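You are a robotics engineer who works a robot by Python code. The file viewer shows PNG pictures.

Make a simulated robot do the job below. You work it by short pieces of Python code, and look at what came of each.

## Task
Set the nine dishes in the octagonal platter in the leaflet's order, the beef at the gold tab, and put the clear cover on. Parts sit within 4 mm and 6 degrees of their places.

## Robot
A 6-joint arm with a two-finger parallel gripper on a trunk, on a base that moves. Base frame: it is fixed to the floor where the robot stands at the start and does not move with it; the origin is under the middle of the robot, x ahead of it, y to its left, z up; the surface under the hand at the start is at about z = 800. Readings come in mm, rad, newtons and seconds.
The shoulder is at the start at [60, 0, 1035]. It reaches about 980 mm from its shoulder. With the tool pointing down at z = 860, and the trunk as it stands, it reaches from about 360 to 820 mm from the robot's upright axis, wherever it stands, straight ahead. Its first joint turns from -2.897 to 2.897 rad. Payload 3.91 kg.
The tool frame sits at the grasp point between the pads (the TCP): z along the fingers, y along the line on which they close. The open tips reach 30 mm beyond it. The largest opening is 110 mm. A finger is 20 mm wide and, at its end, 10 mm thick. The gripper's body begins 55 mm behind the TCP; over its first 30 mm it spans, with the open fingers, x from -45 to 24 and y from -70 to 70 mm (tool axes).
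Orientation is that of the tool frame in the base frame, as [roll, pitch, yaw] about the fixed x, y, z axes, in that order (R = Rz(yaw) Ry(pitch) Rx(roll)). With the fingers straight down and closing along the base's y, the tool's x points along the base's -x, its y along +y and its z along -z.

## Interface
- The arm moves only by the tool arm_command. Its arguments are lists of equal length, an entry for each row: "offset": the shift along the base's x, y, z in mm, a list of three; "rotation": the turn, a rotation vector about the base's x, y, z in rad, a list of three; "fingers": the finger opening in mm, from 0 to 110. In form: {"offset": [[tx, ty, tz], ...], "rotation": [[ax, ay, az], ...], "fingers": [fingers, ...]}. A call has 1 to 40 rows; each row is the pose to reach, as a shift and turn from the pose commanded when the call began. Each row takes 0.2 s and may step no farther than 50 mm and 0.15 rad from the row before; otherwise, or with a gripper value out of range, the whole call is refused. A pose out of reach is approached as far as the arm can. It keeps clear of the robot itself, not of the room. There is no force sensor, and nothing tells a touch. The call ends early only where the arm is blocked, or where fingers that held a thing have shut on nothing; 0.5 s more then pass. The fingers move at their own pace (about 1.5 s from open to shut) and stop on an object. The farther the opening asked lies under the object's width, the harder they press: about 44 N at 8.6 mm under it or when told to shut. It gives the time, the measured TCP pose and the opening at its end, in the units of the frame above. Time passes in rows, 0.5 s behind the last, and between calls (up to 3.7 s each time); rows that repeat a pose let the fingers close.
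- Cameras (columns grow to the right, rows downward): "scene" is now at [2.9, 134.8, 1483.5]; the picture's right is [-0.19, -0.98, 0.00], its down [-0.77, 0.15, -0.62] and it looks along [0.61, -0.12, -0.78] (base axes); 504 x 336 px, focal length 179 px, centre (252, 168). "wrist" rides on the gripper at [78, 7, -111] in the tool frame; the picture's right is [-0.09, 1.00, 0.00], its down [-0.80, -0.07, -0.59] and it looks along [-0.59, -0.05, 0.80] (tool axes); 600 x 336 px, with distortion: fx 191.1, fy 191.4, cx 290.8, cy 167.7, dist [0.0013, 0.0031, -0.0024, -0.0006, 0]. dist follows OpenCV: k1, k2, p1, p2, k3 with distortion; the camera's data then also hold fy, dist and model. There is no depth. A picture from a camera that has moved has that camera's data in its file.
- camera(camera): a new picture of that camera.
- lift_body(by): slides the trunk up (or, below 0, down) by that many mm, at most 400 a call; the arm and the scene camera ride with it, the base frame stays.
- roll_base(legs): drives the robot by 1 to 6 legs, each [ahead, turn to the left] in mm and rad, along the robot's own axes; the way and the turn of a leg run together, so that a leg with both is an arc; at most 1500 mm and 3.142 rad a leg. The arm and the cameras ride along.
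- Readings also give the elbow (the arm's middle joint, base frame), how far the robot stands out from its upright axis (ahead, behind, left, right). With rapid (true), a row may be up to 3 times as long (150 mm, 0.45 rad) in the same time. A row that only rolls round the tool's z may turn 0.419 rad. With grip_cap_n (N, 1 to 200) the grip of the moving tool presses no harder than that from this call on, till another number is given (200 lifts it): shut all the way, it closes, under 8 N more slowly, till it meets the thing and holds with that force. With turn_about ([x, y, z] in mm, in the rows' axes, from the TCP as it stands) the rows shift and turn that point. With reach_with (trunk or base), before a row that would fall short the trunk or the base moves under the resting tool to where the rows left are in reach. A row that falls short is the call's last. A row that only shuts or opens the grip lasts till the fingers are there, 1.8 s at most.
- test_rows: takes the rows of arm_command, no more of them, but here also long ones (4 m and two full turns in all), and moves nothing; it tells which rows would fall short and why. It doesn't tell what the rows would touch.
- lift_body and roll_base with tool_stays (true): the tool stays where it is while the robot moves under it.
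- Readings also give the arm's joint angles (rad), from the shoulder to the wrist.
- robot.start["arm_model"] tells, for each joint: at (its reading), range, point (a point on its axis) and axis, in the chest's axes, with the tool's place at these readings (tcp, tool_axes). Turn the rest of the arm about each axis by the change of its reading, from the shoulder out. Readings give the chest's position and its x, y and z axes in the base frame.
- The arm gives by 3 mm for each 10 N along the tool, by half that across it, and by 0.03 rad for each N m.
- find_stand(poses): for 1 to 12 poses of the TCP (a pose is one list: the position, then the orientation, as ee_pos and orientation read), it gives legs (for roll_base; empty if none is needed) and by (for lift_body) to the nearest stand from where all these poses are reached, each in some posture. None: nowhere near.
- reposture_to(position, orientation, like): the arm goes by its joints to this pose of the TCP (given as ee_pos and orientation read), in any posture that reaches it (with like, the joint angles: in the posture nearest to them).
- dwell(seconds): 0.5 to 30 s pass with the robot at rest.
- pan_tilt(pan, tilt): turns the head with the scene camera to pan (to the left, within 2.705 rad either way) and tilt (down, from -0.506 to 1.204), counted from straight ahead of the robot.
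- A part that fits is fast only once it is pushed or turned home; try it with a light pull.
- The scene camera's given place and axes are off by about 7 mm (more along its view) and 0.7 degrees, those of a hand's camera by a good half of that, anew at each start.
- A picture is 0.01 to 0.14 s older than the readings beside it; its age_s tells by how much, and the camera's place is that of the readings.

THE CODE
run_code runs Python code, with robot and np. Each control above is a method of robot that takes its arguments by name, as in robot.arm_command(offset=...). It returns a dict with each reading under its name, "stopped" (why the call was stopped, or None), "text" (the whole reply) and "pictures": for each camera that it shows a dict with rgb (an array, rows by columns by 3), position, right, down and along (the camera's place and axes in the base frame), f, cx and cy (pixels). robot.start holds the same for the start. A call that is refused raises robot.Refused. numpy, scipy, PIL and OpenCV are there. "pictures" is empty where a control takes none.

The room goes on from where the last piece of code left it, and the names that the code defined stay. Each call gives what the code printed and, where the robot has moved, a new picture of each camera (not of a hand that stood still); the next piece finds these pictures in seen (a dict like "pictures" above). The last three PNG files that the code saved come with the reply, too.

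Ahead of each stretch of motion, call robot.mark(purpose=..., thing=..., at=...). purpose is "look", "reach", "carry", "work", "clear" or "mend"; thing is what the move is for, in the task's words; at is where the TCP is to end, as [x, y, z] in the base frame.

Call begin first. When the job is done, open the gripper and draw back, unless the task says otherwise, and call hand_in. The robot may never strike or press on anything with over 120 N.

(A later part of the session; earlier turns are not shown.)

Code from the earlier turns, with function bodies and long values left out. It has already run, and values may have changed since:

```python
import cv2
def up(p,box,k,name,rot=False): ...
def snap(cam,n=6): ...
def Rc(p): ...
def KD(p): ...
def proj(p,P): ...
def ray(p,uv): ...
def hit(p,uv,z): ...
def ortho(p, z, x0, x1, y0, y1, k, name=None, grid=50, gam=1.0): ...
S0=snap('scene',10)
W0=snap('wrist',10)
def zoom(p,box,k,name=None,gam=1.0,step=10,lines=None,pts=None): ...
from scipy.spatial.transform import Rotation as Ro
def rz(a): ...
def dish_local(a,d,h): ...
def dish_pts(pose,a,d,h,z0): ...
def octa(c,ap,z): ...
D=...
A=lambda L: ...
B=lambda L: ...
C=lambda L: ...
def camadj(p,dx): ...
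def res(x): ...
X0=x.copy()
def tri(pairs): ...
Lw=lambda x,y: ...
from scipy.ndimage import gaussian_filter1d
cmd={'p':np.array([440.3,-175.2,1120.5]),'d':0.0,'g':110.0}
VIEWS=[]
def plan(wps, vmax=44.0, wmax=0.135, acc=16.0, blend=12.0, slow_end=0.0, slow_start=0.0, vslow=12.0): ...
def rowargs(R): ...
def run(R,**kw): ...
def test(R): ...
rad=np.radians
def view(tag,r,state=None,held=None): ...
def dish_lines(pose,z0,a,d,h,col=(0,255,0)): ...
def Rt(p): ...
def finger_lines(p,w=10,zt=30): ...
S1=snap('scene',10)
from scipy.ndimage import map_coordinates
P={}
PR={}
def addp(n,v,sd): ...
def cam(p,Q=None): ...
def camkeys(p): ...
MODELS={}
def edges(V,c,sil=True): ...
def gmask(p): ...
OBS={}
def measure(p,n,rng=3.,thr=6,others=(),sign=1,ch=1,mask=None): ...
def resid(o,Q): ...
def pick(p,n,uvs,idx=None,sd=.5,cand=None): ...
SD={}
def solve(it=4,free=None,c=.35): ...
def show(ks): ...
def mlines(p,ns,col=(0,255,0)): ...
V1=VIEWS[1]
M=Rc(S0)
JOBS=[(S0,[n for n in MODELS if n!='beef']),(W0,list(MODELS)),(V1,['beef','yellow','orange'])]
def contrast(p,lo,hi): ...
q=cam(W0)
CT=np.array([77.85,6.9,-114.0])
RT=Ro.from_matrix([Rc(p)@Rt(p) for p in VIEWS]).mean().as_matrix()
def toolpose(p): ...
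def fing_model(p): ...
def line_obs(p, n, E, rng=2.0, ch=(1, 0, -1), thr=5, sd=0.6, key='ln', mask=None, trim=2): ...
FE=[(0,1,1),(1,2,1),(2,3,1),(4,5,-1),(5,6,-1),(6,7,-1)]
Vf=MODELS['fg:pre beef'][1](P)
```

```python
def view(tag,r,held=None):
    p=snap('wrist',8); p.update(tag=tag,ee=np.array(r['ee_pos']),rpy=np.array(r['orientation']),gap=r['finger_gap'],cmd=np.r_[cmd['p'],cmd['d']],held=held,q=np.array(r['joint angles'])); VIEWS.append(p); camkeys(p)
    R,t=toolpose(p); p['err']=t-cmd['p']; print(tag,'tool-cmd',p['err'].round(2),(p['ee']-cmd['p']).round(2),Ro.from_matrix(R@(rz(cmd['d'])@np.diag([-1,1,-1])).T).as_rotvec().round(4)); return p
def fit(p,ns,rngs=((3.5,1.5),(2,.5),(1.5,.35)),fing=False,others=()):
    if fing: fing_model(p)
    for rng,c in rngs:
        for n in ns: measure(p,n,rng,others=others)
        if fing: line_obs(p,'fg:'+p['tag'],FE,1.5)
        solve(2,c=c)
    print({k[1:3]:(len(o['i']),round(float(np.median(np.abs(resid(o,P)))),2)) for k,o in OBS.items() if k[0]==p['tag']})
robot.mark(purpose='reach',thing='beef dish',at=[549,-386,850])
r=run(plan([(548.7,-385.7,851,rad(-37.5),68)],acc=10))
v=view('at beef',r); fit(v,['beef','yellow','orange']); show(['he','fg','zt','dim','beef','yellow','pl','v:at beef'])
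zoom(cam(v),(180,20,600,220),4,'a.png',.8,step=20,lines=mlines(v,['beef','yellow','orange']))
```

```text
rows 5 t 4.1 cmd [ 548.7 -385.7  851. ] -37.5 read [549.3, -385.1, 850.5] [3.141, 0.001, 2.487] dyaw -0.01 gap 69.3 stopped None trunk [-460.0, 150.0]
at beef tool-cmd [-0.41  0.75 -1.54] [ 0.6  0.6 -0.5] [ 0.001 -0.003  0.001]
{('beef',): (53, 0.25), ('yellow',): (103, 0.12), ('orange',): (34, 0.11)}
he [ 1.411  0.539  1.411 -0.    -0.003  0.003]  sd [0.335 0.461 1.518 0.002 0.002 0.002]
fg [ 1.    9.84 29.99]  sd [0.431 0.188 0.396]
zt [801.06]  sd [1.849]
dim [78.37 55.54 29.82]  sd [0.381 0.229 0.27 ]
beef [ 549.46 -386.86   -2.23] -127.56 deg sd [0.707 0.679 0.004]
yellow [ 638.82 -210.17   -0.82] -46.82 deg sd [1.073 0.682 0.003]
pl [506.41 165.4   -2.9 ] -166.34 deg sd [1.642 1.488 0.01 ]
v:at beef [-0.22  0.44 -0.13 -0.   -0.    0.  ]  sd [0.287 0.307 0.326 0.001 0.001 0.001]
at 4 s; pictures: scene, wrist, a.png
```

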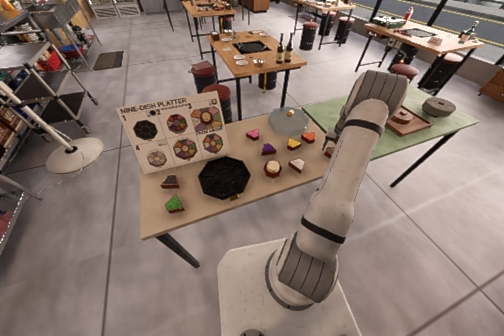

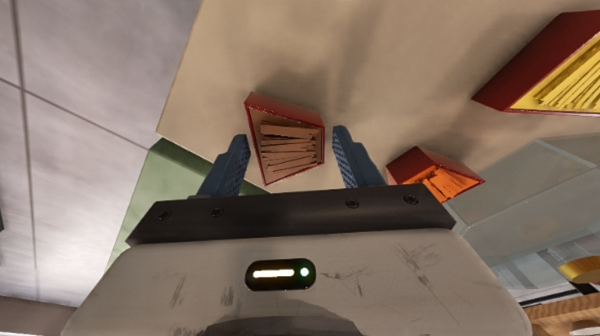

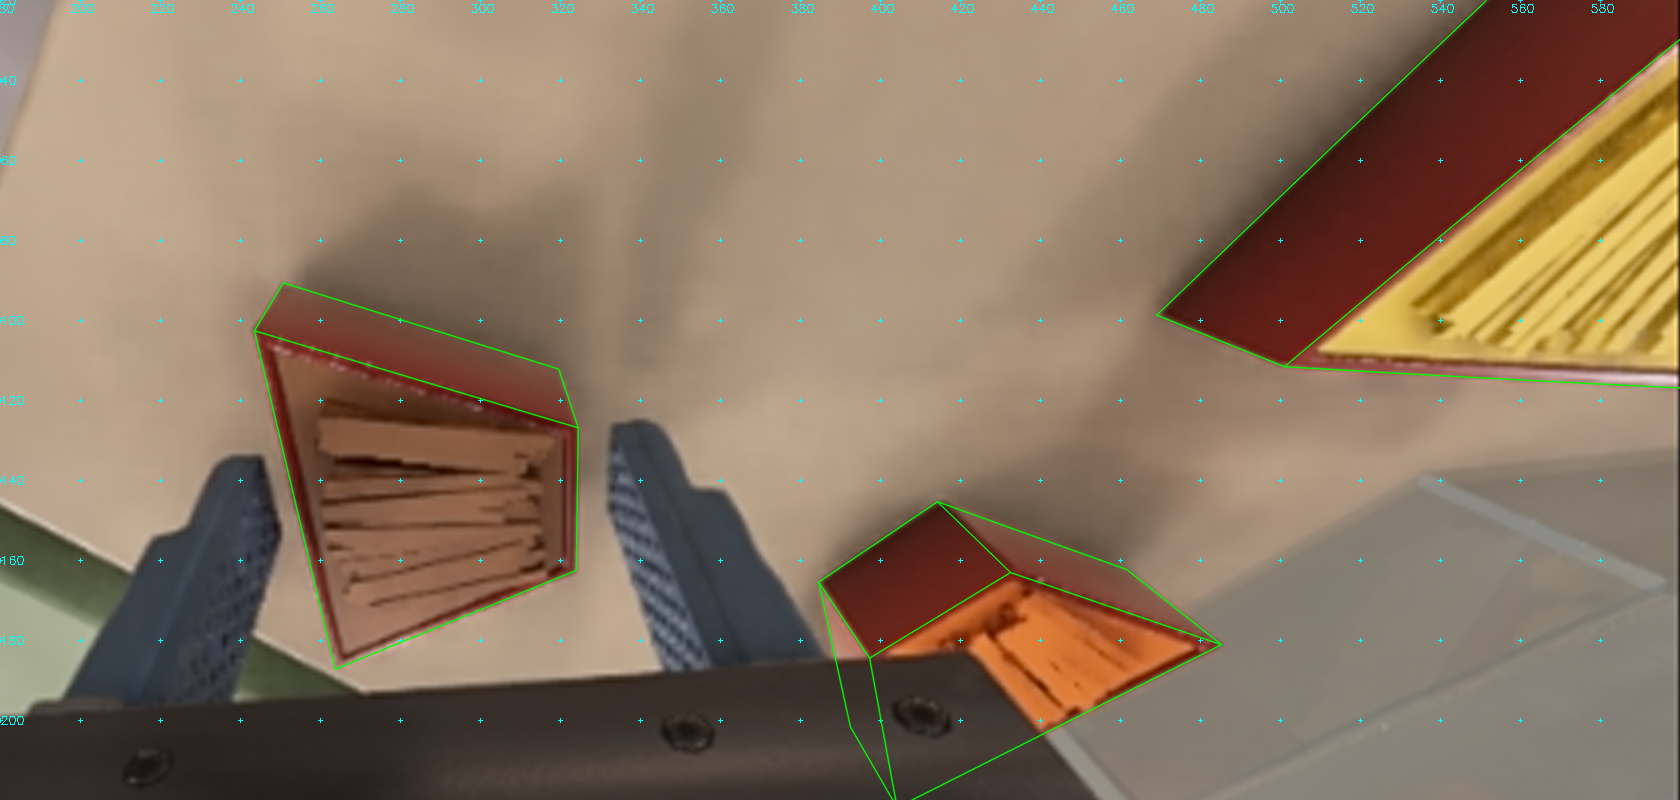

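```python
def grip(g,**kw): return run([np.r_[cmd['p'],cmd['d'],g]],**kw)
r=grip(40,grip_cap_n=22)
assert 48<r['finger_gap']<58
vg=view('grip beef',r,'beef')
robot.mark(purpose='carry',thing='beef dish',at=[435,148,858])
p0=cmd['p'].copy(); d0=cmd['d']
r=run(plan([(p0[0],p0[1],885,d0,40),(p0[0]-12,p0[1]+55,930,d0-.08,40),(450,80,930,rad(-72),40),(435,148,910,rad(-76.3),40),(435,148,888,rad(-76.3),40)],slow_start=8))
v=view('over beef',r,'beef')
zoom(cam(v),(60,0,600,220),3,'a.png',.55,step=20,lines=mlines(v,['pl']))
```

```text
rows 1 t 5.5 cmd [ 548.7 -385.7  851. ] -37.5 read [549.7, -385.2, 850.4] [-3.141, 0.0, 2.487] dyaw -0.01 gap 55.2 stopped None trunk [-460.0, 150.0]
grip beef tool-cmd [ 0.01  0.66 -1.58] [ 1.   0.5 -0.6] [ 0.001 -0.003  0.001]
rows 17 t 9.3 cmd [435. 148. 888.] -76.3 read [435.2, 147.7, 885.9] [-3.137, 0.002, 1.807] dyaw -0.17 gap 55.2 stopped None trunk [-460.0, 150.0]
over beef tool-cmd [ 0.55  1.08 -2.39] [ 0.2 -0.3 -2.1] [-0.003  0.001 -0.002]
at 9 s; pictures: scene, wrist, a.png
```

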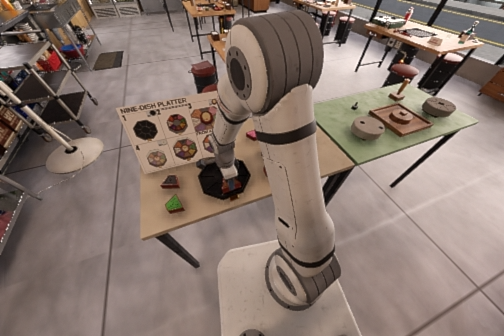

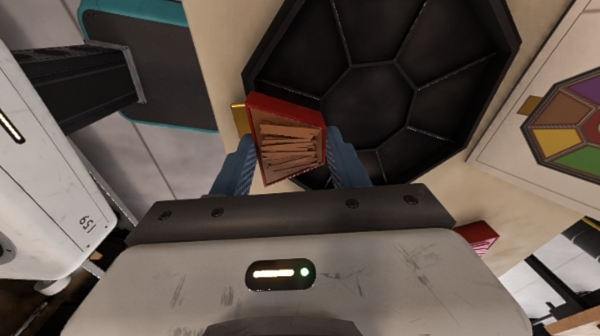

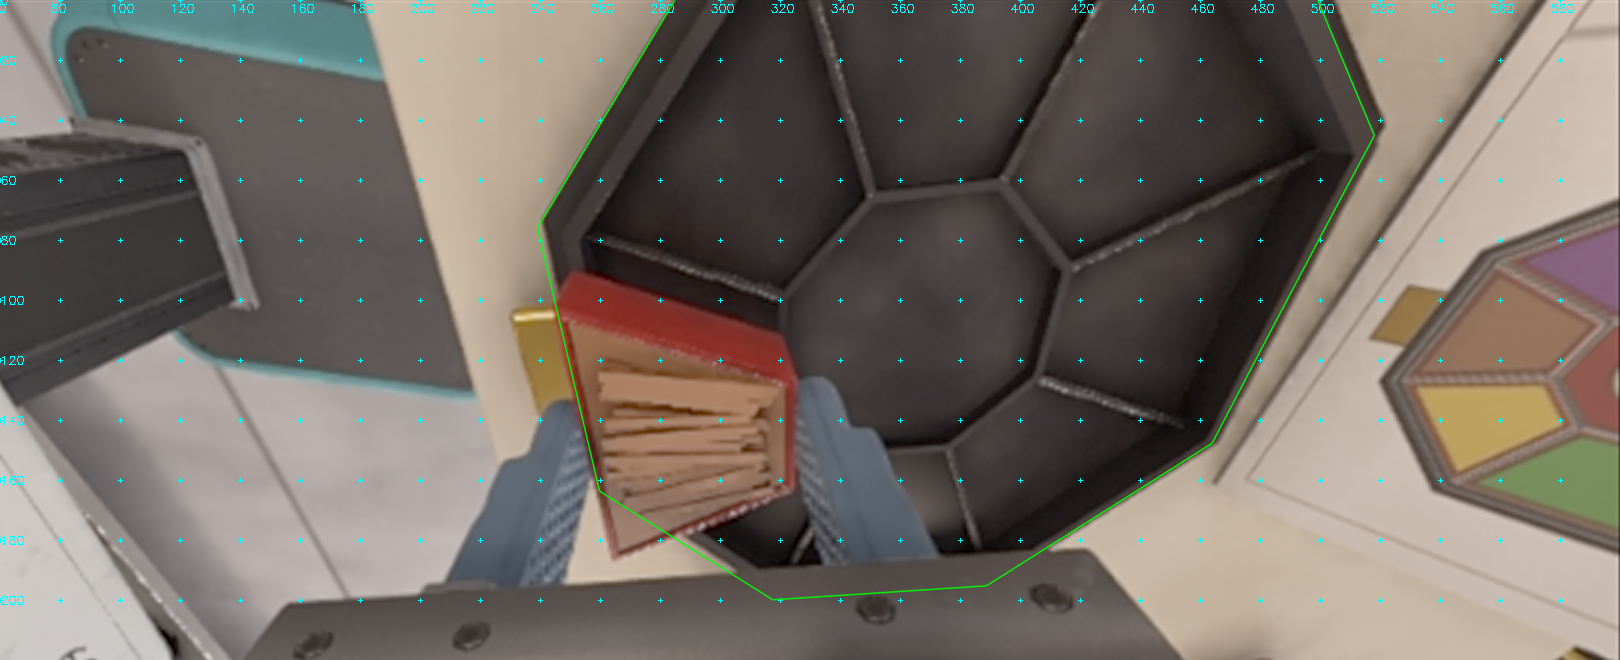

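```python
Vb=v
zoom(contrast(v,0,40),(230,0,530,195),5,'a.png',1)
zoom(cam(vg),(220,75,360,200),6,'b.png',.8); zoom(cam(v),(220,75,360,200),6,'c.png',.8)
```

```text
at 9 s; pictures: a.png, b.png, c.png
```

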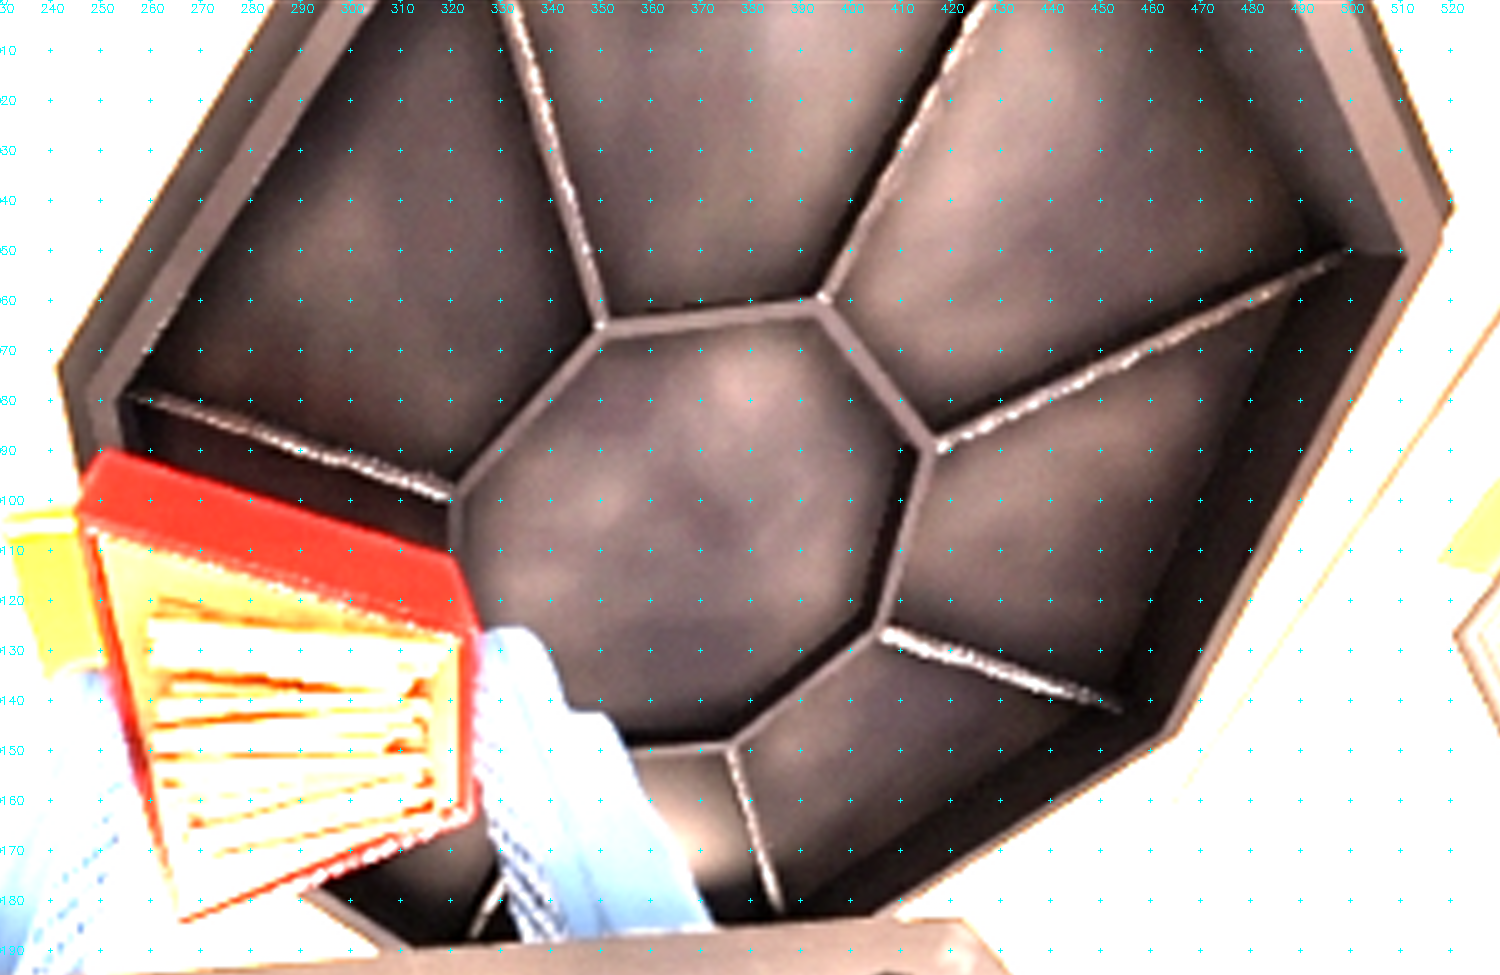

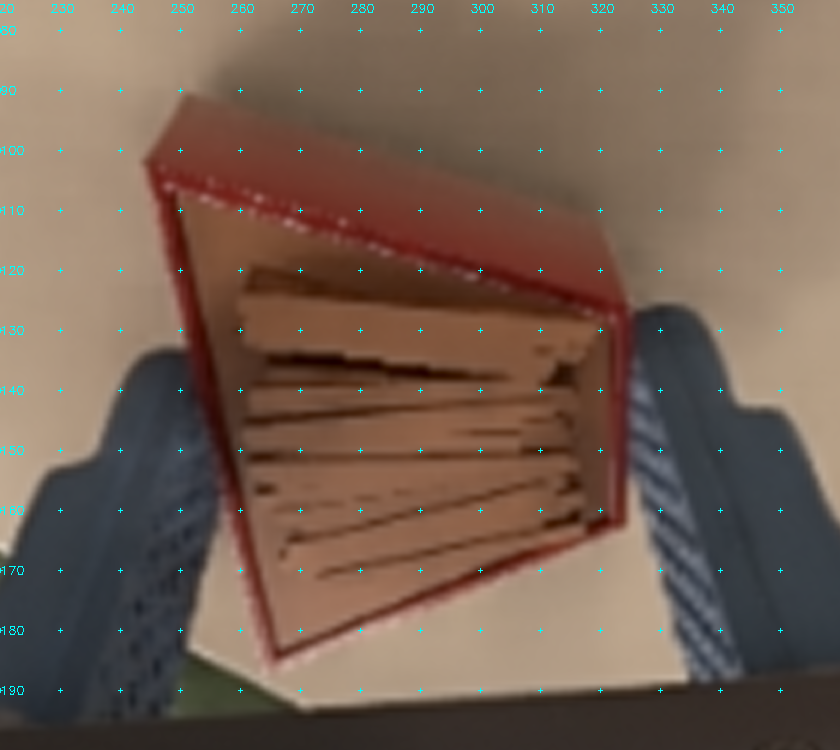

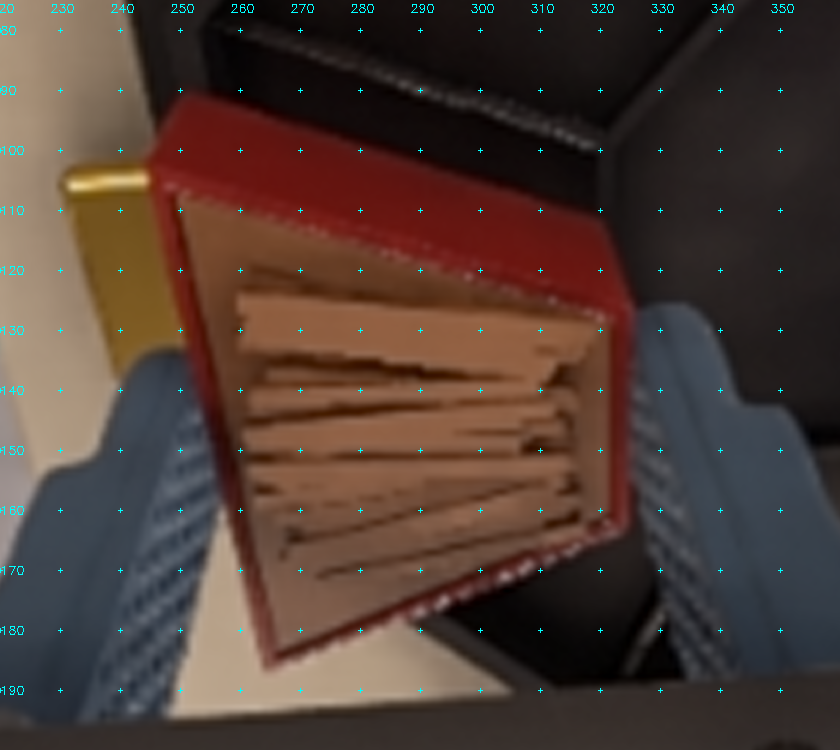

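```python
addp('pld',[113,7],[5,5]); addp('lipd',[106,102,22],[5,5,5]); addp('ribd',[43.8,11],[5,5])
MODELS['lip']=(['pl','lipd','pld','zt'],lambda Q:np.r_[octa(Q['pl'],Q['lipd'][0],Q['zt'][0]+Q['pld'][1]),octa(Q['pl'],Q['lipd'][0],Q['zt'][0]+Q['lipd'][2])])
MODELS['lipin']=(['pl','lipd','pld','zt'],lambda Q:np.r_[octa(Q['pl'],Q['lipd'][1],Q['zt'][0]+Q['pld'][1]),octa(Q['pl'],Q['lipd'][1],Q['zt'][0]+Q['lipd'][2])])
MODELS['rib']=(['pl','ribd','zt'],lambda Q:np.r_[octa(Q['pl'],Q['ribd'][0],Q['zt'][0]+Q['ribd'][1]),octa(Q['pl'],100,Q['zt'][0]+Q['ribd'][1])])
Z=lambda o,k,L:[(o[0]+x/k,o[1]+y/k) for x,y in L]
for k in [('S0','pl'),('start','pl')]: OBS.pop(k,None)
top=range(8,16); bot=range(8)
z=lambda L:Z((230,0),5,L)
pick(Vb,'rib',z([(456,497),(601,326),(822,304),(930,450),(882,632),(730,748)]),cand=bot)
pick(Vb,'lipin',z([(1408,258),(116,397)]),cand=top); pick(Vb,'lip',z([(1441,250),(86,390),(1175,735)]),cand=top); pick(Vb,'pl',z([(1456,207),(57,368)]),cand=top)
z=lambda L:Z((388,8),9,L)
pick(W0,'rib',z([(540,577),(724,525),(830,600),(797,762),(648,893),(483,942),(382,886),(398,738)]),cand=bot)
pick(W0,'lipin',z([(982,152),(1243,375),(478,330),(150,1066)]),cand=top); pick(W0,'lip',z([(1000,113),(468,312),(132,1085),(133,722)]),cand=top); pick(W0,'pl',z([(990,68),(1278,325)]),cand=top); pick(W0,'pl',z([(396,275),(60,708),(65,1060)]),cand=bot)
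solve(4)
for rng in(2,1.5):
    for p in(Vb,W0,S0):
        for n in('pl','lip'): measure(p,n,rng,thr=15,others=('pl','lip'))
    measure(vg,'beef',rng,mask=gmask({**vg,'held':None})); 
    if rng==2: addp('beef_g',P['beef'],[5,5,.1]); MODELS['beef_g']=(['beef_g','dim','zt'],lambda Q:dish_pts(Q['beef_g'],*Q['dim'],Q['zt'][0]))
    OBS[('grip beef','beef')]['n']='beef_g'; measure(vg,'yellow',rng); measure(vg,'orange',rng)
    solve(3)
show(['he','fg','zt','dim','beef','beef_g','pl','pld','lipd','ribd','v:over beef','v:start'])
print({k[:3]:(len(o['i']),round(float(np.median(np.abs(resid(o,P)))),2)) for k,o in OBS.items() if k[1] in('pl','lip','lipin','rib')})
def tool_est(p):
    M=Rc(p); dx=P['v:'+p['tag']]; R=(Ro.from_rotvec(dx[3:]).as_matrix().T@M).T@RT; return R,p['position']+M.T@dx[:3]-R@CT
def slot(k):
    an=P['pl'][2]+k*np.pi/4; return np.r_[P['pl'][:2]+RS*np.array([np.cos(an),np.sin(an)]),an]
def held_now(pg,n,p):
    R,t=tool_est(pg); L=(MODELS[n][1](P)-t)@R; R2,t2=tool_est(p); return L@R2.T+t2,L
RS=(P['ribd'][0]+1+P['lipd'][1])/2
Vh,L=held_now(vg,'beef_g',Vb); u=Vh[:2].mean(0)-Vh[2:4].mean(0)
print('RS',RS,'slot',slot(0),np.degrees(slot(0)[2]),'held',Vh[:4].mean(0),np.degrees(np.arctan2(u[1],u[0])),'in tool',L[:4].mean(0))
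def pl_lines():
    L=[]
    for n,o in(('pl',8),('lip',8),('lipin',8),('lipin',0),('rib',0)):
        V=MODELS[n][1](P); L+=[(V[o+i],V[o+(i+1)%8],(0,255,0)) for i in range(8)]
    return L+[(V[i],V[i+8],(0,255,0)) for i in range(8)]
Vs=Vh.copy(); Vs[:,2]=P['zt'][0]+P['ribd'][1]
zoom(contrast(Vb,0,60),(230,0,530,195),5,'a.png',.8,lines=pl_lines()+[(Vs[i],Vs[(i+1)%4],(255,255,0)) for i in range(4)]+[(Vh[i],Vh[j],(0,0,255)) for i,j in edges(Vh,Vb['position'],False)])
```

```text
he [ 1.528  0.406  1.735 -0.002 -0.003  0.005]  sd [0.291 0.403 1.156 0.001 0.001 0.001]
fg [ 0.94  9.84 29.99]  sd [0.325 0.185 0.396]
zt [801.]  sd [1.198]
dim [78.23 55.53 29.93]  sd [0.289 0.163 0.205]
beef [ 549.62 -386.88   -2.23] -127.72 deg sd [0.454 0.456 0.004]
beef_g [ 549.89 -386.65   -2.26] -129.25 deg sd [0.518 0.562 0.011]
pl [508.39 166.44  -2.9 ] -166.42 deg sd [0.527 0.583 0.002]
pld [113.88  14.48]  sd [0.254 0.671]
lipd [106.71 102.66  22.02]  sd [0.285 0.278 0.579]
ribd [43.82 11.99]  sd [0.179 0.62 ]
v:over beef [-0.03 -0.08  0.22 -0.   -0.   -0.  ]  sd [0.377 0.372 0.331 0.001 0.001 0.001]
v:start [ 0.09 -0.14 -0.12  0.    0.    0.  ]  sd [0.25  0.295 0.298 0.001 0.001 0.001]
{('over beef', 'rib', 'pts'): (6, 0.31), ('over beef', 'lipin', 'pts'): (2, 0.31), ('over beef', 'lip', 'pts'): (3, 0.44), ('over beef', 'pl', 'pts'): (2, 0.48), ('start', 'rib', 'pts'): (8, 0.24), ('start', 'lipin', 'pts'): (4, 0.13), ('start', 'lip', 'pts'): (4, 0.43), ('start', 'pl', 'pts'): (3, 0.2), ('over beef', 'pl'): (56, 0.05), ('over beef', 'lip'): (7, 0.06), ('start', 'pl'): (78, 0.12), ('S0', 'pl'): (40, 0.21)}
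RS 73.74120873900019 slot [436.706 149.125  -2.905] -166.42263522755508 held [435.165 147.261 836.865] -168.2077532948571 in tool [-1.489 -0.632 48.535]
at 9 s; pictures: a.png
```

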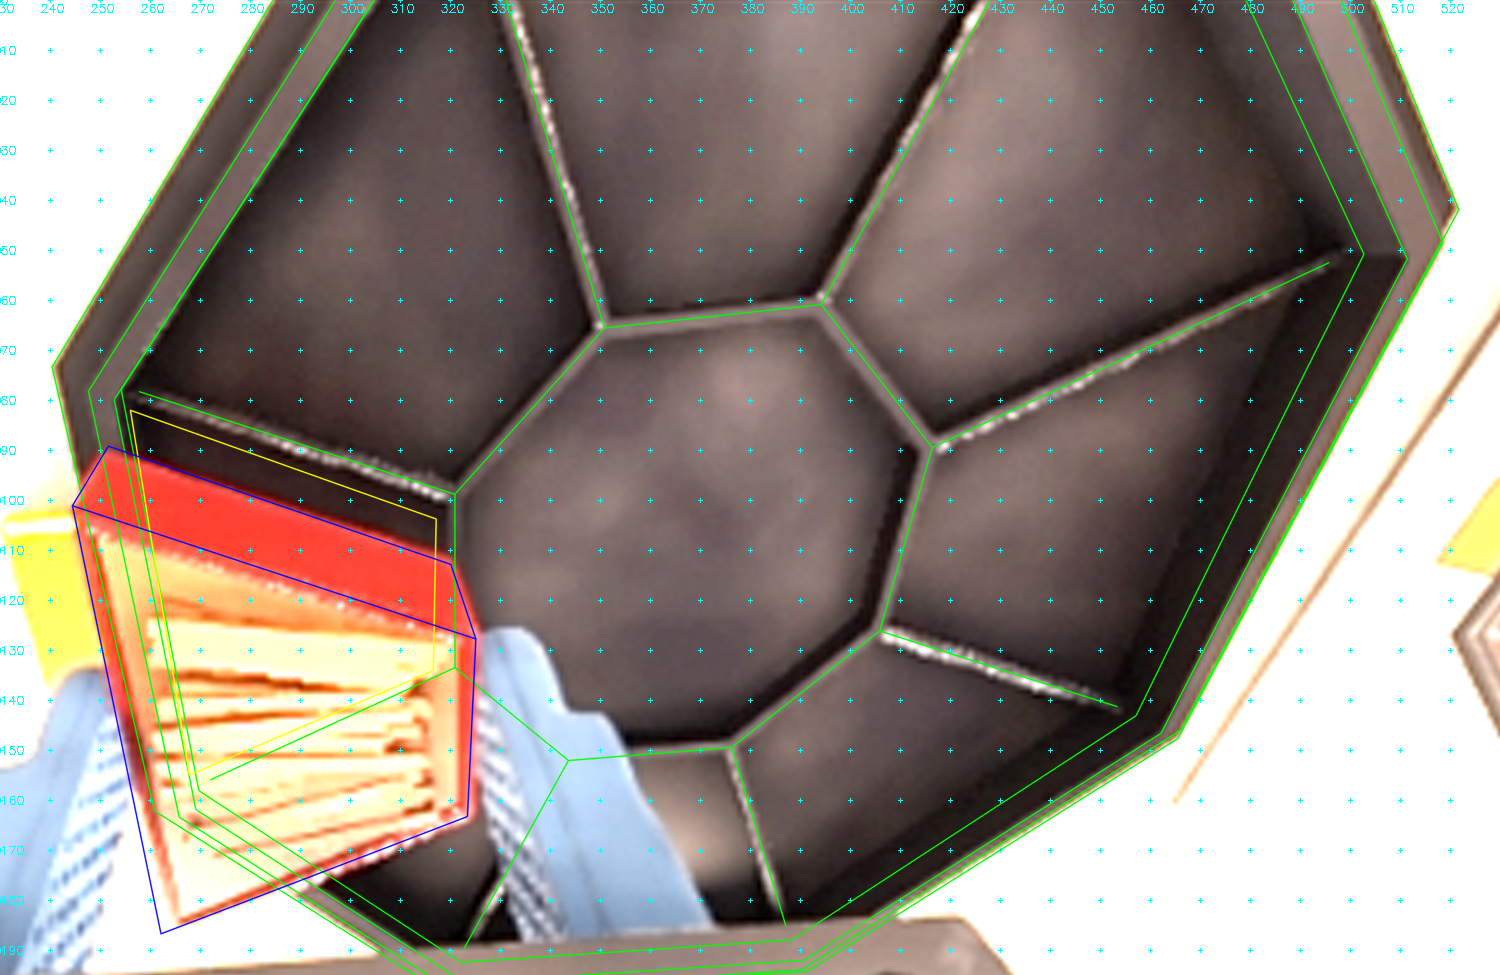

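```python
OBS.pop(('grip beef','beef')); P.pop('beef_g')
BODY=np.zeros((336,600),np.uint8); cv2.fillPoly(BODY,[np.array([(150,196),(427,178),(463,225),(540,336),(70,336),(117,240)])],1)
def inhand(p,n,sgn,ch=(-1,2,0),init=None):
    # dish pose in the tool frame: x, y, yaw, z of its bottom ; sgn: outward = sgn * tool y
    k='h:'+p['tag']; addp(k,[0,0,0,48.5] if init is None else init,[4,1,.01,3]); R,t=toolpose(p); F=np.diag([-1,1,-1.])
    loc=lambda Q:dish_pts([-Q[k][0],Q[k][1],sgn*np.pi/2+Q[k][2]],*Q['dim'],-Q[k][3])@F
    def f(Q):
        M=Rc(p); dx=Q['v:'+p['tag']]; R=(Ro.from_rotvec(dx[3:]).as_matrix().T@M).T@RT; t=p['position']+M.T@dx[:3]-R@CT
        return loc(Q)@R.T+t
    MODELS[k]=([k,'dim'],f)
    for rng,c in((3.5,1.5),(2,.7),(1.5,.5)):
        measure(p,k,rng,ch=ch,mask=BODY); solve(2,free=[k],c=c)
    o=OBS.pop((p['tag'],k)); print(k,P[k].round(2),'%.2f deg'%np.degrees(P[k][2]),len(o['i']),np.median(np.abs(resid(o,P))).round(2)); return k
inhand(vg,'beef',-1,ch=1); inhand(vg,'beef',-1); k=inhand(Vb,'beef',-1)
def held_err(k,i):
    Vh=MODELS[k][1](P); u=Vh[:2].mean(0)-Vh[2:4].mean(0); s_=slot(i); c=Vh[:4].mean(0); da=(s_[2]-np.arctan2(u[1],u[0])+np.pi)%(2*np.pi)-np.pi
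    print('slot',s_[:2],'held',c,'shift',s_[:2]-c[:2],'turn',np.degrees(da).round(2)); return s_[:2]-c[:2],da,c[2]
held_err(k,0)
q=cam(Vb); an=P['pl'][2]+np.pi; u=np.array([np.cos(an),np.sin(an),0])
for z_ in np.arange(2,12,1.):
    pts=np.r_[P['pl'][:2],P['zt'][0]+z_]+u*P['lipd'][1]+np.linspace(-25,25,30)[:,None]*np.array([-u[1],u[0],0]); uv=proj(q,pts)
    u2=rz(-np.pi/4)@u; pts=np.r_[P['pl'][:2],P['zt'][0]+z_]+u2*P['lipd'][1]+np.linspace(-25,25,30)[:,None]*np.array([-u2[1],u2[0],0]); uv2=proj(q,pts)
    print(z_,map_coordinates(Vb['rgbf'].mean(2),uv[:,::-1].T,order=1).mean().round(1),map_coordinates(Vb['rgbf'].mean(2),uv2[:,::-1].T,order=1).mean().round(1))
zoom(cam(Vb),(220,65,360,200),6,'a.png',.7,lines=mlines(Vb,[k]))
```

```text
h:grip beef [-1.85  0.07  0.   49.67] 0.08 deg 74 0.24
h:grip beef [-2.2  -0.02 -0.   49.47] -0.10 deg 101 0.25
h:over beef [-2.08 -0.27 -0.   49.31] -0.13 deg 95 0.22
slot [436.706 149.125] held [435.656 146.765 836.086] shift [1.05 2.36] turn 0.12
2.0 6.0 6.7
3.0 5.7 6.4
4.0 5.2 5.7
5.0 4.2 4.6
6.0 3.1 3.6
7.0 3.1 3.3
8.0 3.2 3.3
9.0 3.3 3.4
10.0 3.4 3.5
11.0 3.6 3.7
at 9 s; pictures: a.png
```

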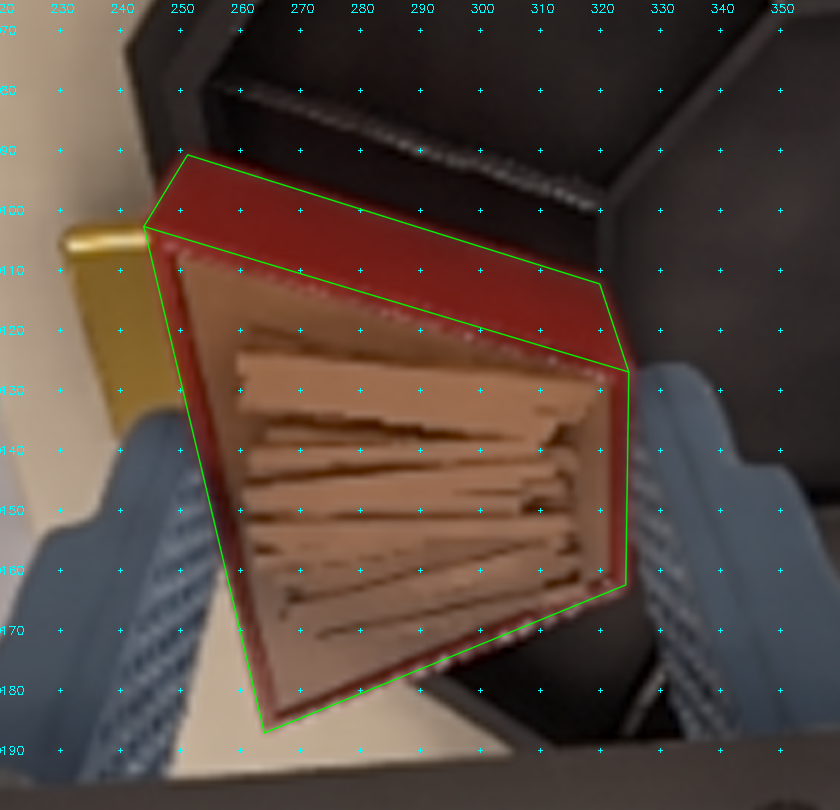

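```python
r=run(plan([(435.9,150.2,876.5,cmd['d'],40)],acc=6))
v=view('lip beef',r,'beef')
def ridge_obs(p,E,mask,rng=2.,thr=.6,sd=.6):
    # thin bright rib tops
    n='rib'; uv=proj(cam(p),MODELS[n][1](P)); G=np.sqrt(p['rgbf'].mean(2)+3)*8; ts=np.arange(-rng-3,rng+3.01,.25); out=[]
    for i,j in E:
        a,b=uv[i],uv[j]; L=np.linalg.norm(b-a)
        if L<10 or L>1500: continue
        e=(b-a)/L; nr=np.array([e[1],-e[0]])
        for t in np.linspace(4,L-4,max(1,int((L-8)/3))):
            c=a+e*t
            if not(6<c[0]<593 and 6<c[1]<329) or mask[int(c[1]),int(c[0])]: continue
            pr=np.mean([map_coordinates(G,(c+o*e+ts[:,None]*nr)[:,::-1].T,order=1,mode='nearest') for o in(-1,0,1)],0)
            g=gaussian_filter1d(pr,4,mode='nearest')-gaussian_filter1d(pr,9,mode='nearest'); k=12+np.argmax(g[12:-12])
            if g[k]<thr or k in(12,len(ts)-13): continue
            out.append((i,j,*(c+nr*ts[k])))
    if len(out)>3: o=np.array(out); OBS[(p['tag'],n,'ridge')]=dict(p=p,n=n,i=o[:,0].astype(int),j=o[:,1].astype(int),uv=o[:,2:],sd=sd)
PLACED=[]
def fitpl(p,extra=()):
    m=gmask(p)
    for i in PLACED:
        u=proj(cam(p),dish_pts(slot(i),P['dim'][0]+4,P['dim'][1]+3,P['dim'][2]+1,P['zt'][0]+6))
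        if (np.abs(u)<5e3).all(): cv2.fillConvexPoly(m,cv2.convexHull(np.round(u).astype(np.int32)),1)
    an=P['pl'][2]; tab=np.array([[a,b,c] for a in(110,135) for b in(-24,24) for c in(0,15)])@rz(an).T+np.r_[P['pl'][:2],P['zt']]
    u=proj(cam(p),tab)
    if (np.abs(u)<5e3).all(): cv2.fillConvexPoly(m,cv2.convexHull(np.round(u).astype(np.int32)),1)
    for rng,c in((3,1.5),(1.75,.5),(1.5,.35)):
        for n in('pl','lip'): measure(p,n,rng,thr=15,others=('pl','lip'),mask=m)
        ridge_obs(p,[(i,(i+1)%8) for i in range(8)]+[(i,i+8) for i in range(8)],cv2.dilate(m,np.ones((5,5),np.uint8)),rng,sd=1.)
        for n in extra: measure(p,n,rng,mask=m,others=extra)
        solve(2,c=c)
    print({k[1:3]:(len(o['i']),round(float(np.median(np.abs(resid(o,P)))),2)) for k,o in OBS.items() if k[0]==p['tag']})
fitpl(v); show(['he','zt','dim','pl','pld','lipd','ribd','v:lip beef']); k=inhand(v,'beef',-1); held_err(k,0)
def showpl(v,k,name='a.png',box=(130,0,560,200),kk=3):
    Vs=MODELS[k][1](P).copy(); Vs[:,2]=P['zt'][0]+P['ribd'][1]
    zoom(cam(v),box,kk,name,.55,step=0,lines=pl_lines()+[(Vs[i],Vs[(i+1)%4],(255,255,0)) for i in range(4)]+mlines(v,[k],(0,100,255)))
showpl(v,k)
```

```text
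rows 3 t 10.2 cmd [435.9 150.2 876.5] -76.3 read [435.9, 150.3, 876.1] [-3.137, 0.002, 1.809] dyaw -0.05 gap 55.2 stopped None trunk [-460.0, 150.0]
lip beef tool-cmd [ 0.03  0.41 -2.07] [ 0.   0.1 -0.4] [-0.004  0.004 -0.002]
{('pl',): (60, 0.06), ('lip',): (21, 0.08), ('rib', 'ridge'): (132, 0.26)}
he [ 1.516  0.45   1.556 -0.002 -0.003  0.005]  sd [0.288 0.399 1.132 0.001 0.001 0.001]
zt [801.21]  sd [1.16]
dim [78.28 55.53 29.89]  sd [0.295 0.157 0.207]
pl [508.14 166.2   -2.9 ] -166.42 deg sd [0.428 0.531 0.002]
pld [113.79  14.33]  sd [0.234 0.63 ]
lipd [106.63 102.58  21.86]  sd [0.275 0.267 0.554]
ribd [43.64 11.93]  sd [0.138 0.591]
v:lip beef [ 0.1  -0.08 -0.5   0.    0.    0.  ]  sd [0.311 0.314 0.275 0.001 0.001 0.001]
h:lip beef [ 0.05 -0.14  0.01 47.25] 0.44 deg 92 0.19
slot [436.461 148.885] held [435.773 150.913 827.49 ] shift [ 0.688 -2.028] turn -0.47
at 10 s; pictures: scene, wrist, a.png
```

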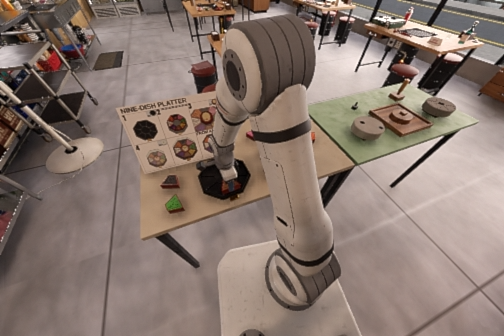

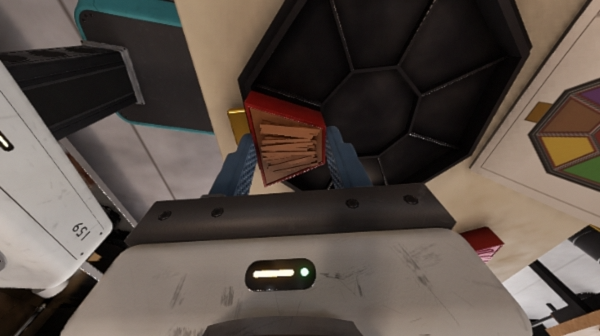

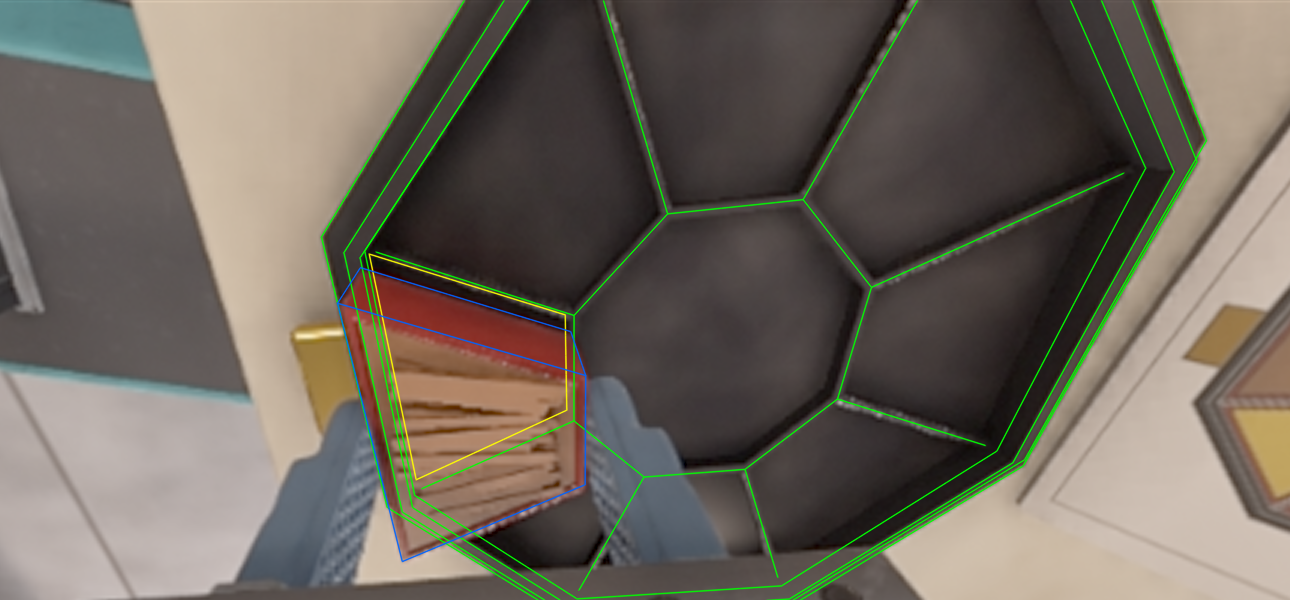

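```python
def slip(p0,p1,box=(258,114,322,176)):
    x0,y0,x1,y1=box
    def hp(p): g=np.log(p['rgbf'].mean(2)+15).astype(np.float32); return (g-cv2.GaussianBlur(g,(0,0),3))[y0:y1,x0:x1].copy()
    m=np.zeros((y1-y0,x1-x0),np.uint8); cv2.ellipse(m,((x1-x0)//2,(y1-y0)//2),(28,21),0,0,360,1,-1)
    cc,Wm=cv2.findTransformECC(hp(p0),hp(p1),np.eye(2,3,dtype=np.float32),cv2.MOTION_TRANSLATION,(3,50,1e-4),m,1); print('slip px',p0['tag'],'->',p1['tag'],Wm[:,2],round(cc,2)); return Wm[:,2]
slip(VIEWS[2],vg); slip(vg,Vb); slip(vg,v)
def held_from_table(n,pg,p):
    R,t=tool_est(pg); c=(np.r_[P[n][:2],P['zt']]-t)@R; sgn=np.sign(np.array([np.cos(P[n][2]),np.sin(P[n][2]),0])@R[:,1])
    k='h:'+p['tag']; addp(k,[c[0],0,0,c[2]],[1,1,.01,1]); F=np.diag([-1,1,-1.]); R2,t2=tool_est(p)
    MODELS[k]=([k,'dim'],lambda Q:dish_pts([-Q[k][0],Q[k][1],sgn*np.pi/2+Q[k][2]],*Q['dim'],-Q[k][3])@F@R2.T+t2); print('in tool',c.round(2)); return k
k=held_from_table('beef',vg,v); held_err(k,0); showpl(v,k,box=(220,60,400,200),kk=6)
```

```text
slip px at beef -> grip beef [ 0.573 -0.347] 0.93
slip px grip beef -> over beef [-0.187 -0.051] 0.92
slip px grip beef -> lip beef [-0.178 -0.059] 0.93
in tool [-1.29 -0.99 48.28]
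slot [436.461 148.885] held [436.22  149.643 826.466] shift [ 0.241 -0.757] turn -0.04
at 10 s; pictures: a.png
```

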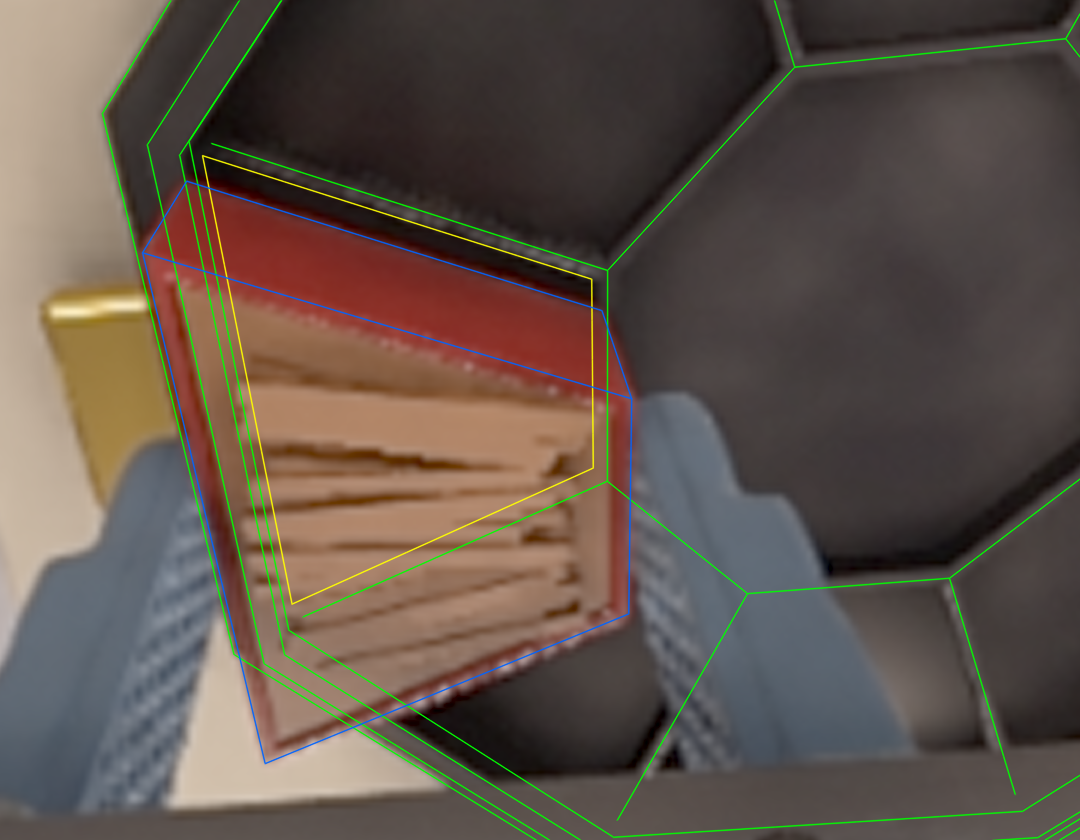

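```python
r=run(plan([(436.1,149.7,857,cmd['d'],40)],acc=4))
v=view('down beef',r,'beef'); slip(vg,v); fitpl(v); k=held_from_table('beef',vg,v); held_err(k,0); show(['zt','pl','v:down beef']); showpl(v,k)
```

```text
rows 5 t 11.5 cmd [436.1 149.7 857. ] -76.3 read [435.8, 149.3, 858.4] [3.141, 0.001, 1.806] dyaw -0.22 gap 55.2 stopped None trunk [-460.0, 150.0]
down beef tool-cmd [0.18 0.93 0.69] [-0.3 -0.4  1.4] [-0.003 -0.002 -0.001]
slip px grip beef -> down beef [-0.186 -0.034] 0.93
{('pl',): (63, 0.06), ('lip',): (64, 0.08), ('rib', 'ridge'): (145, 0.25)}
in tool [-1.18 -0.96 48.01]
slot [436.485 148.946] held [436.741 149.144 809.025] shift [-0.256 -0.198] turn -0.04
zt [801.5]  sd [1.12]
pl [508.16 166.27  -2.9 ] -166.42 deg sd [0.382 0.509 0.001]
v:down beef [ 0.17 -0.23  0.64  0.   -0.   -0.  ]  sd [0.273 0.283 0.24  0.001 0.001 0.001]
at 11 s; pictures: scene, wrist, a.png
```

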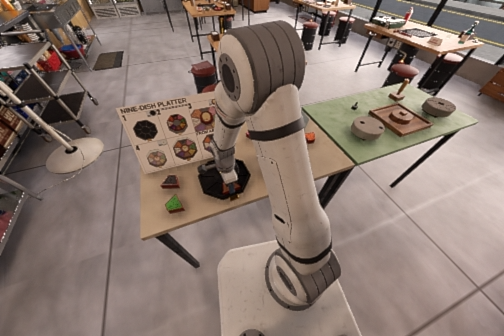

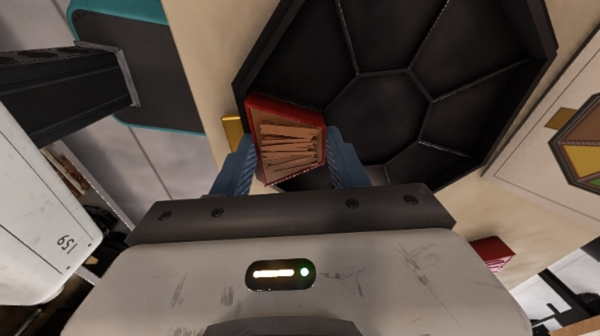

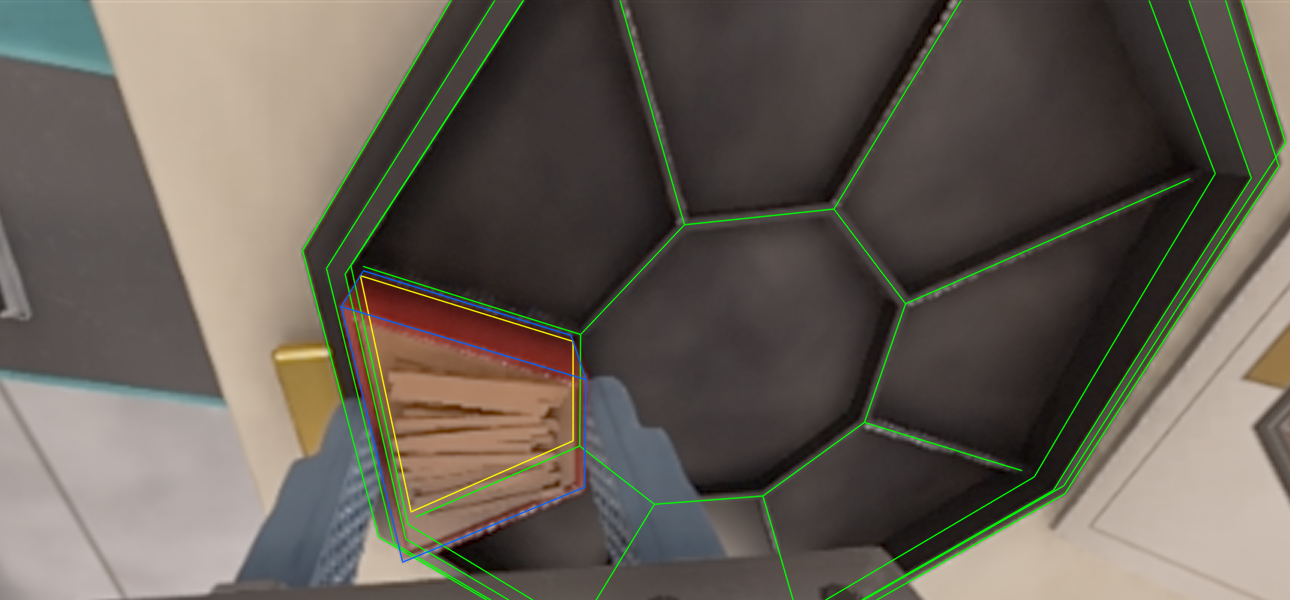

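```python
def near(a,ref): return a+np.pi*np.round((ref-a)/np.pi)
def transit(tgt,zc,g,up=22,down=30,lead=35):
    # straight up, over at height zc, straight down; the turn is spread over the way
    p0=cmd['p']; d0=cmd['d']; t=np.array(tgt[:3],float); dv=t[:2]-p0[:2]; L=np.linalg.norm(dv); f=min(.3,lead/L); dd=tgt[3]-d0; fa=min(f,.1/max(abs(dd),1e-6))
    return [(*p0[:2],p0[2]+up,d0,cmd['g']),(*(p0[:2]+f*dv),zc,d0+fa*dd,g),(*(t[:2]-f*dv),zc,tgt[3]-fa*dd,g),(*t[:2],t[2]+down,tgt[3],g),(*t,tgt[3],g)]
robot.mark(purpose='clear',thing='beef dish',at=[436,150,890])
r=grip(68); vr=view('free beef',r,'beef'); slip(v,vr); PLACED.append(0)
y=P['yellow']; print(y)
robot.mark(purpose='reach',thing='yellow dish',at=[y[0],y[1],850])
r=run(plan(transit((y[0],y[1],850.5,near(y[2]-np.pi/2,rad(44))),915,72,up=32,down=40),slow_end=8,vslow=16))
v=view('at yellow',r); fit(v,['yellow','orange','white','purple']); show(['he','zt','dim','yellow','white','purple','pl','v:at yellow'])
R_,t_=tool_est(v); print('dish in tool',(np.r_[P['yellow'][:2],P['zt']]-t_)@R_)
zoom(cam(v),(0,0,600,220),3,'a.png',.8,step=0,lines=mlines(v,['yellow','orange','white','purple','ctr','pink']))
```

```text
rows 1 t 12.2 cmd [436.1 149.7 857. ] -76.3 read [437.6, 149.6, 857.6] [3.141, 0.001, 1.806] dyaw -0.22 gap 68.2 stopped None trunk [-460.0, 150.0]
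free beef tool-cmd [-0.12  1.6  -0.58] [ 1.5 -0.1  0.6] [-0.003 -0.002 -0.004]
Traceback (most recent call last):
  File "code18", line 7, in <module>
    r=grip(68); vr=view('free beef',r,'beef'); slip(v,vr); PLACED.append(0)
                                               ~~~~^^^^^^
  File "code16", line 5, in slip
    cc,Wm=cv2.findTransformECC(hp(p0),hp(p1),np.eye(2,3,dtype=np.float32),cv2.MOTION_TRANSLATION,(3,50,1e-4),m,1); print('slip px',p0['tag'],'->',p1['tag'],Wm[:,2],round(cc,2)); return Wm[:,2]
          ~~~~~~~~~~~~~~~~~~~~^^^^^^^^^^^^^^^^^^^^^^^^^^^^^^^^^^^^^^^^^^^^^^^^^^^^^^^^^^^^^^^^^^^^^^^^^^^^^^^^^^^
cv2.error: OpenCV(4.12.0) /io/opencv/modules/video/src/ecc.cpp:589: error: (-7:Iterations do not converge) The algorithm stopped before its convergence. The correlation is going to be minimized. Images may be uncorrelated or non-overlapped in function 'findTransformECC'
at 12 s; pictures: scene, wrist
```

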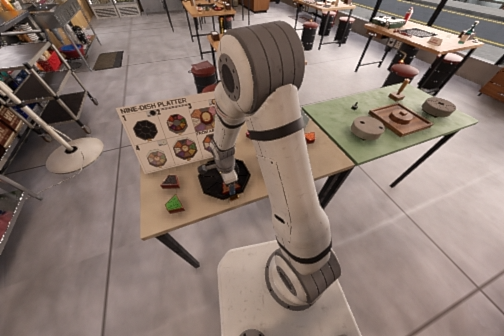

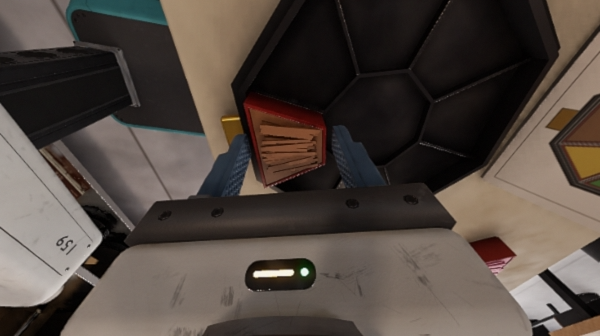

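```python
def slip(p0,p1,box=(266,124,316,164),R=8):
    x0,y0,x1,y1=box
    def hp(p): g=np.log(p['rgbf'].mean(2)+15).astype(np.float32); return g-cv2.GaussianBlur(g,(0,0),3)
    c=cv2.matchTemplate(hp(p1)[y0-R:y1+R,x0-R:x1+R],hp(p0)[y0:y1,x0:x1],cv2.TM_CCOEFF_NORMED); j,i=np.unravel_index(c[1:-1,1:-1].argmax(),(2*R-1,2*R-1)); i+=1; j+=1
    f=lambda a,b,c_:.5*(a-c_)/(a-2*b+c_-1e-9); d=np.array([i-R+f(*c[j,i-1:i+2]),j-R+f(*c[j-1:j+2,i])]); print('slip px',p0['tag'],'->',p1['tag'],d.round(2),round(float(c.max()),2)); return d
slip(v,vr); slip(v,vr,(345,55,425,115)); zoom(cam(v),(215,70,375,200),5,'a.png',.55); zoom(cam(vr),(215,70,375,200),5,'b.png',.55)
```

```text
slip px down beef -> free beef [-0.13  0.91] 0.96
slip px down beef -> free beef [0.47 0.7 ] 0.89
at 12 s; pictures: a.png, b.png
```

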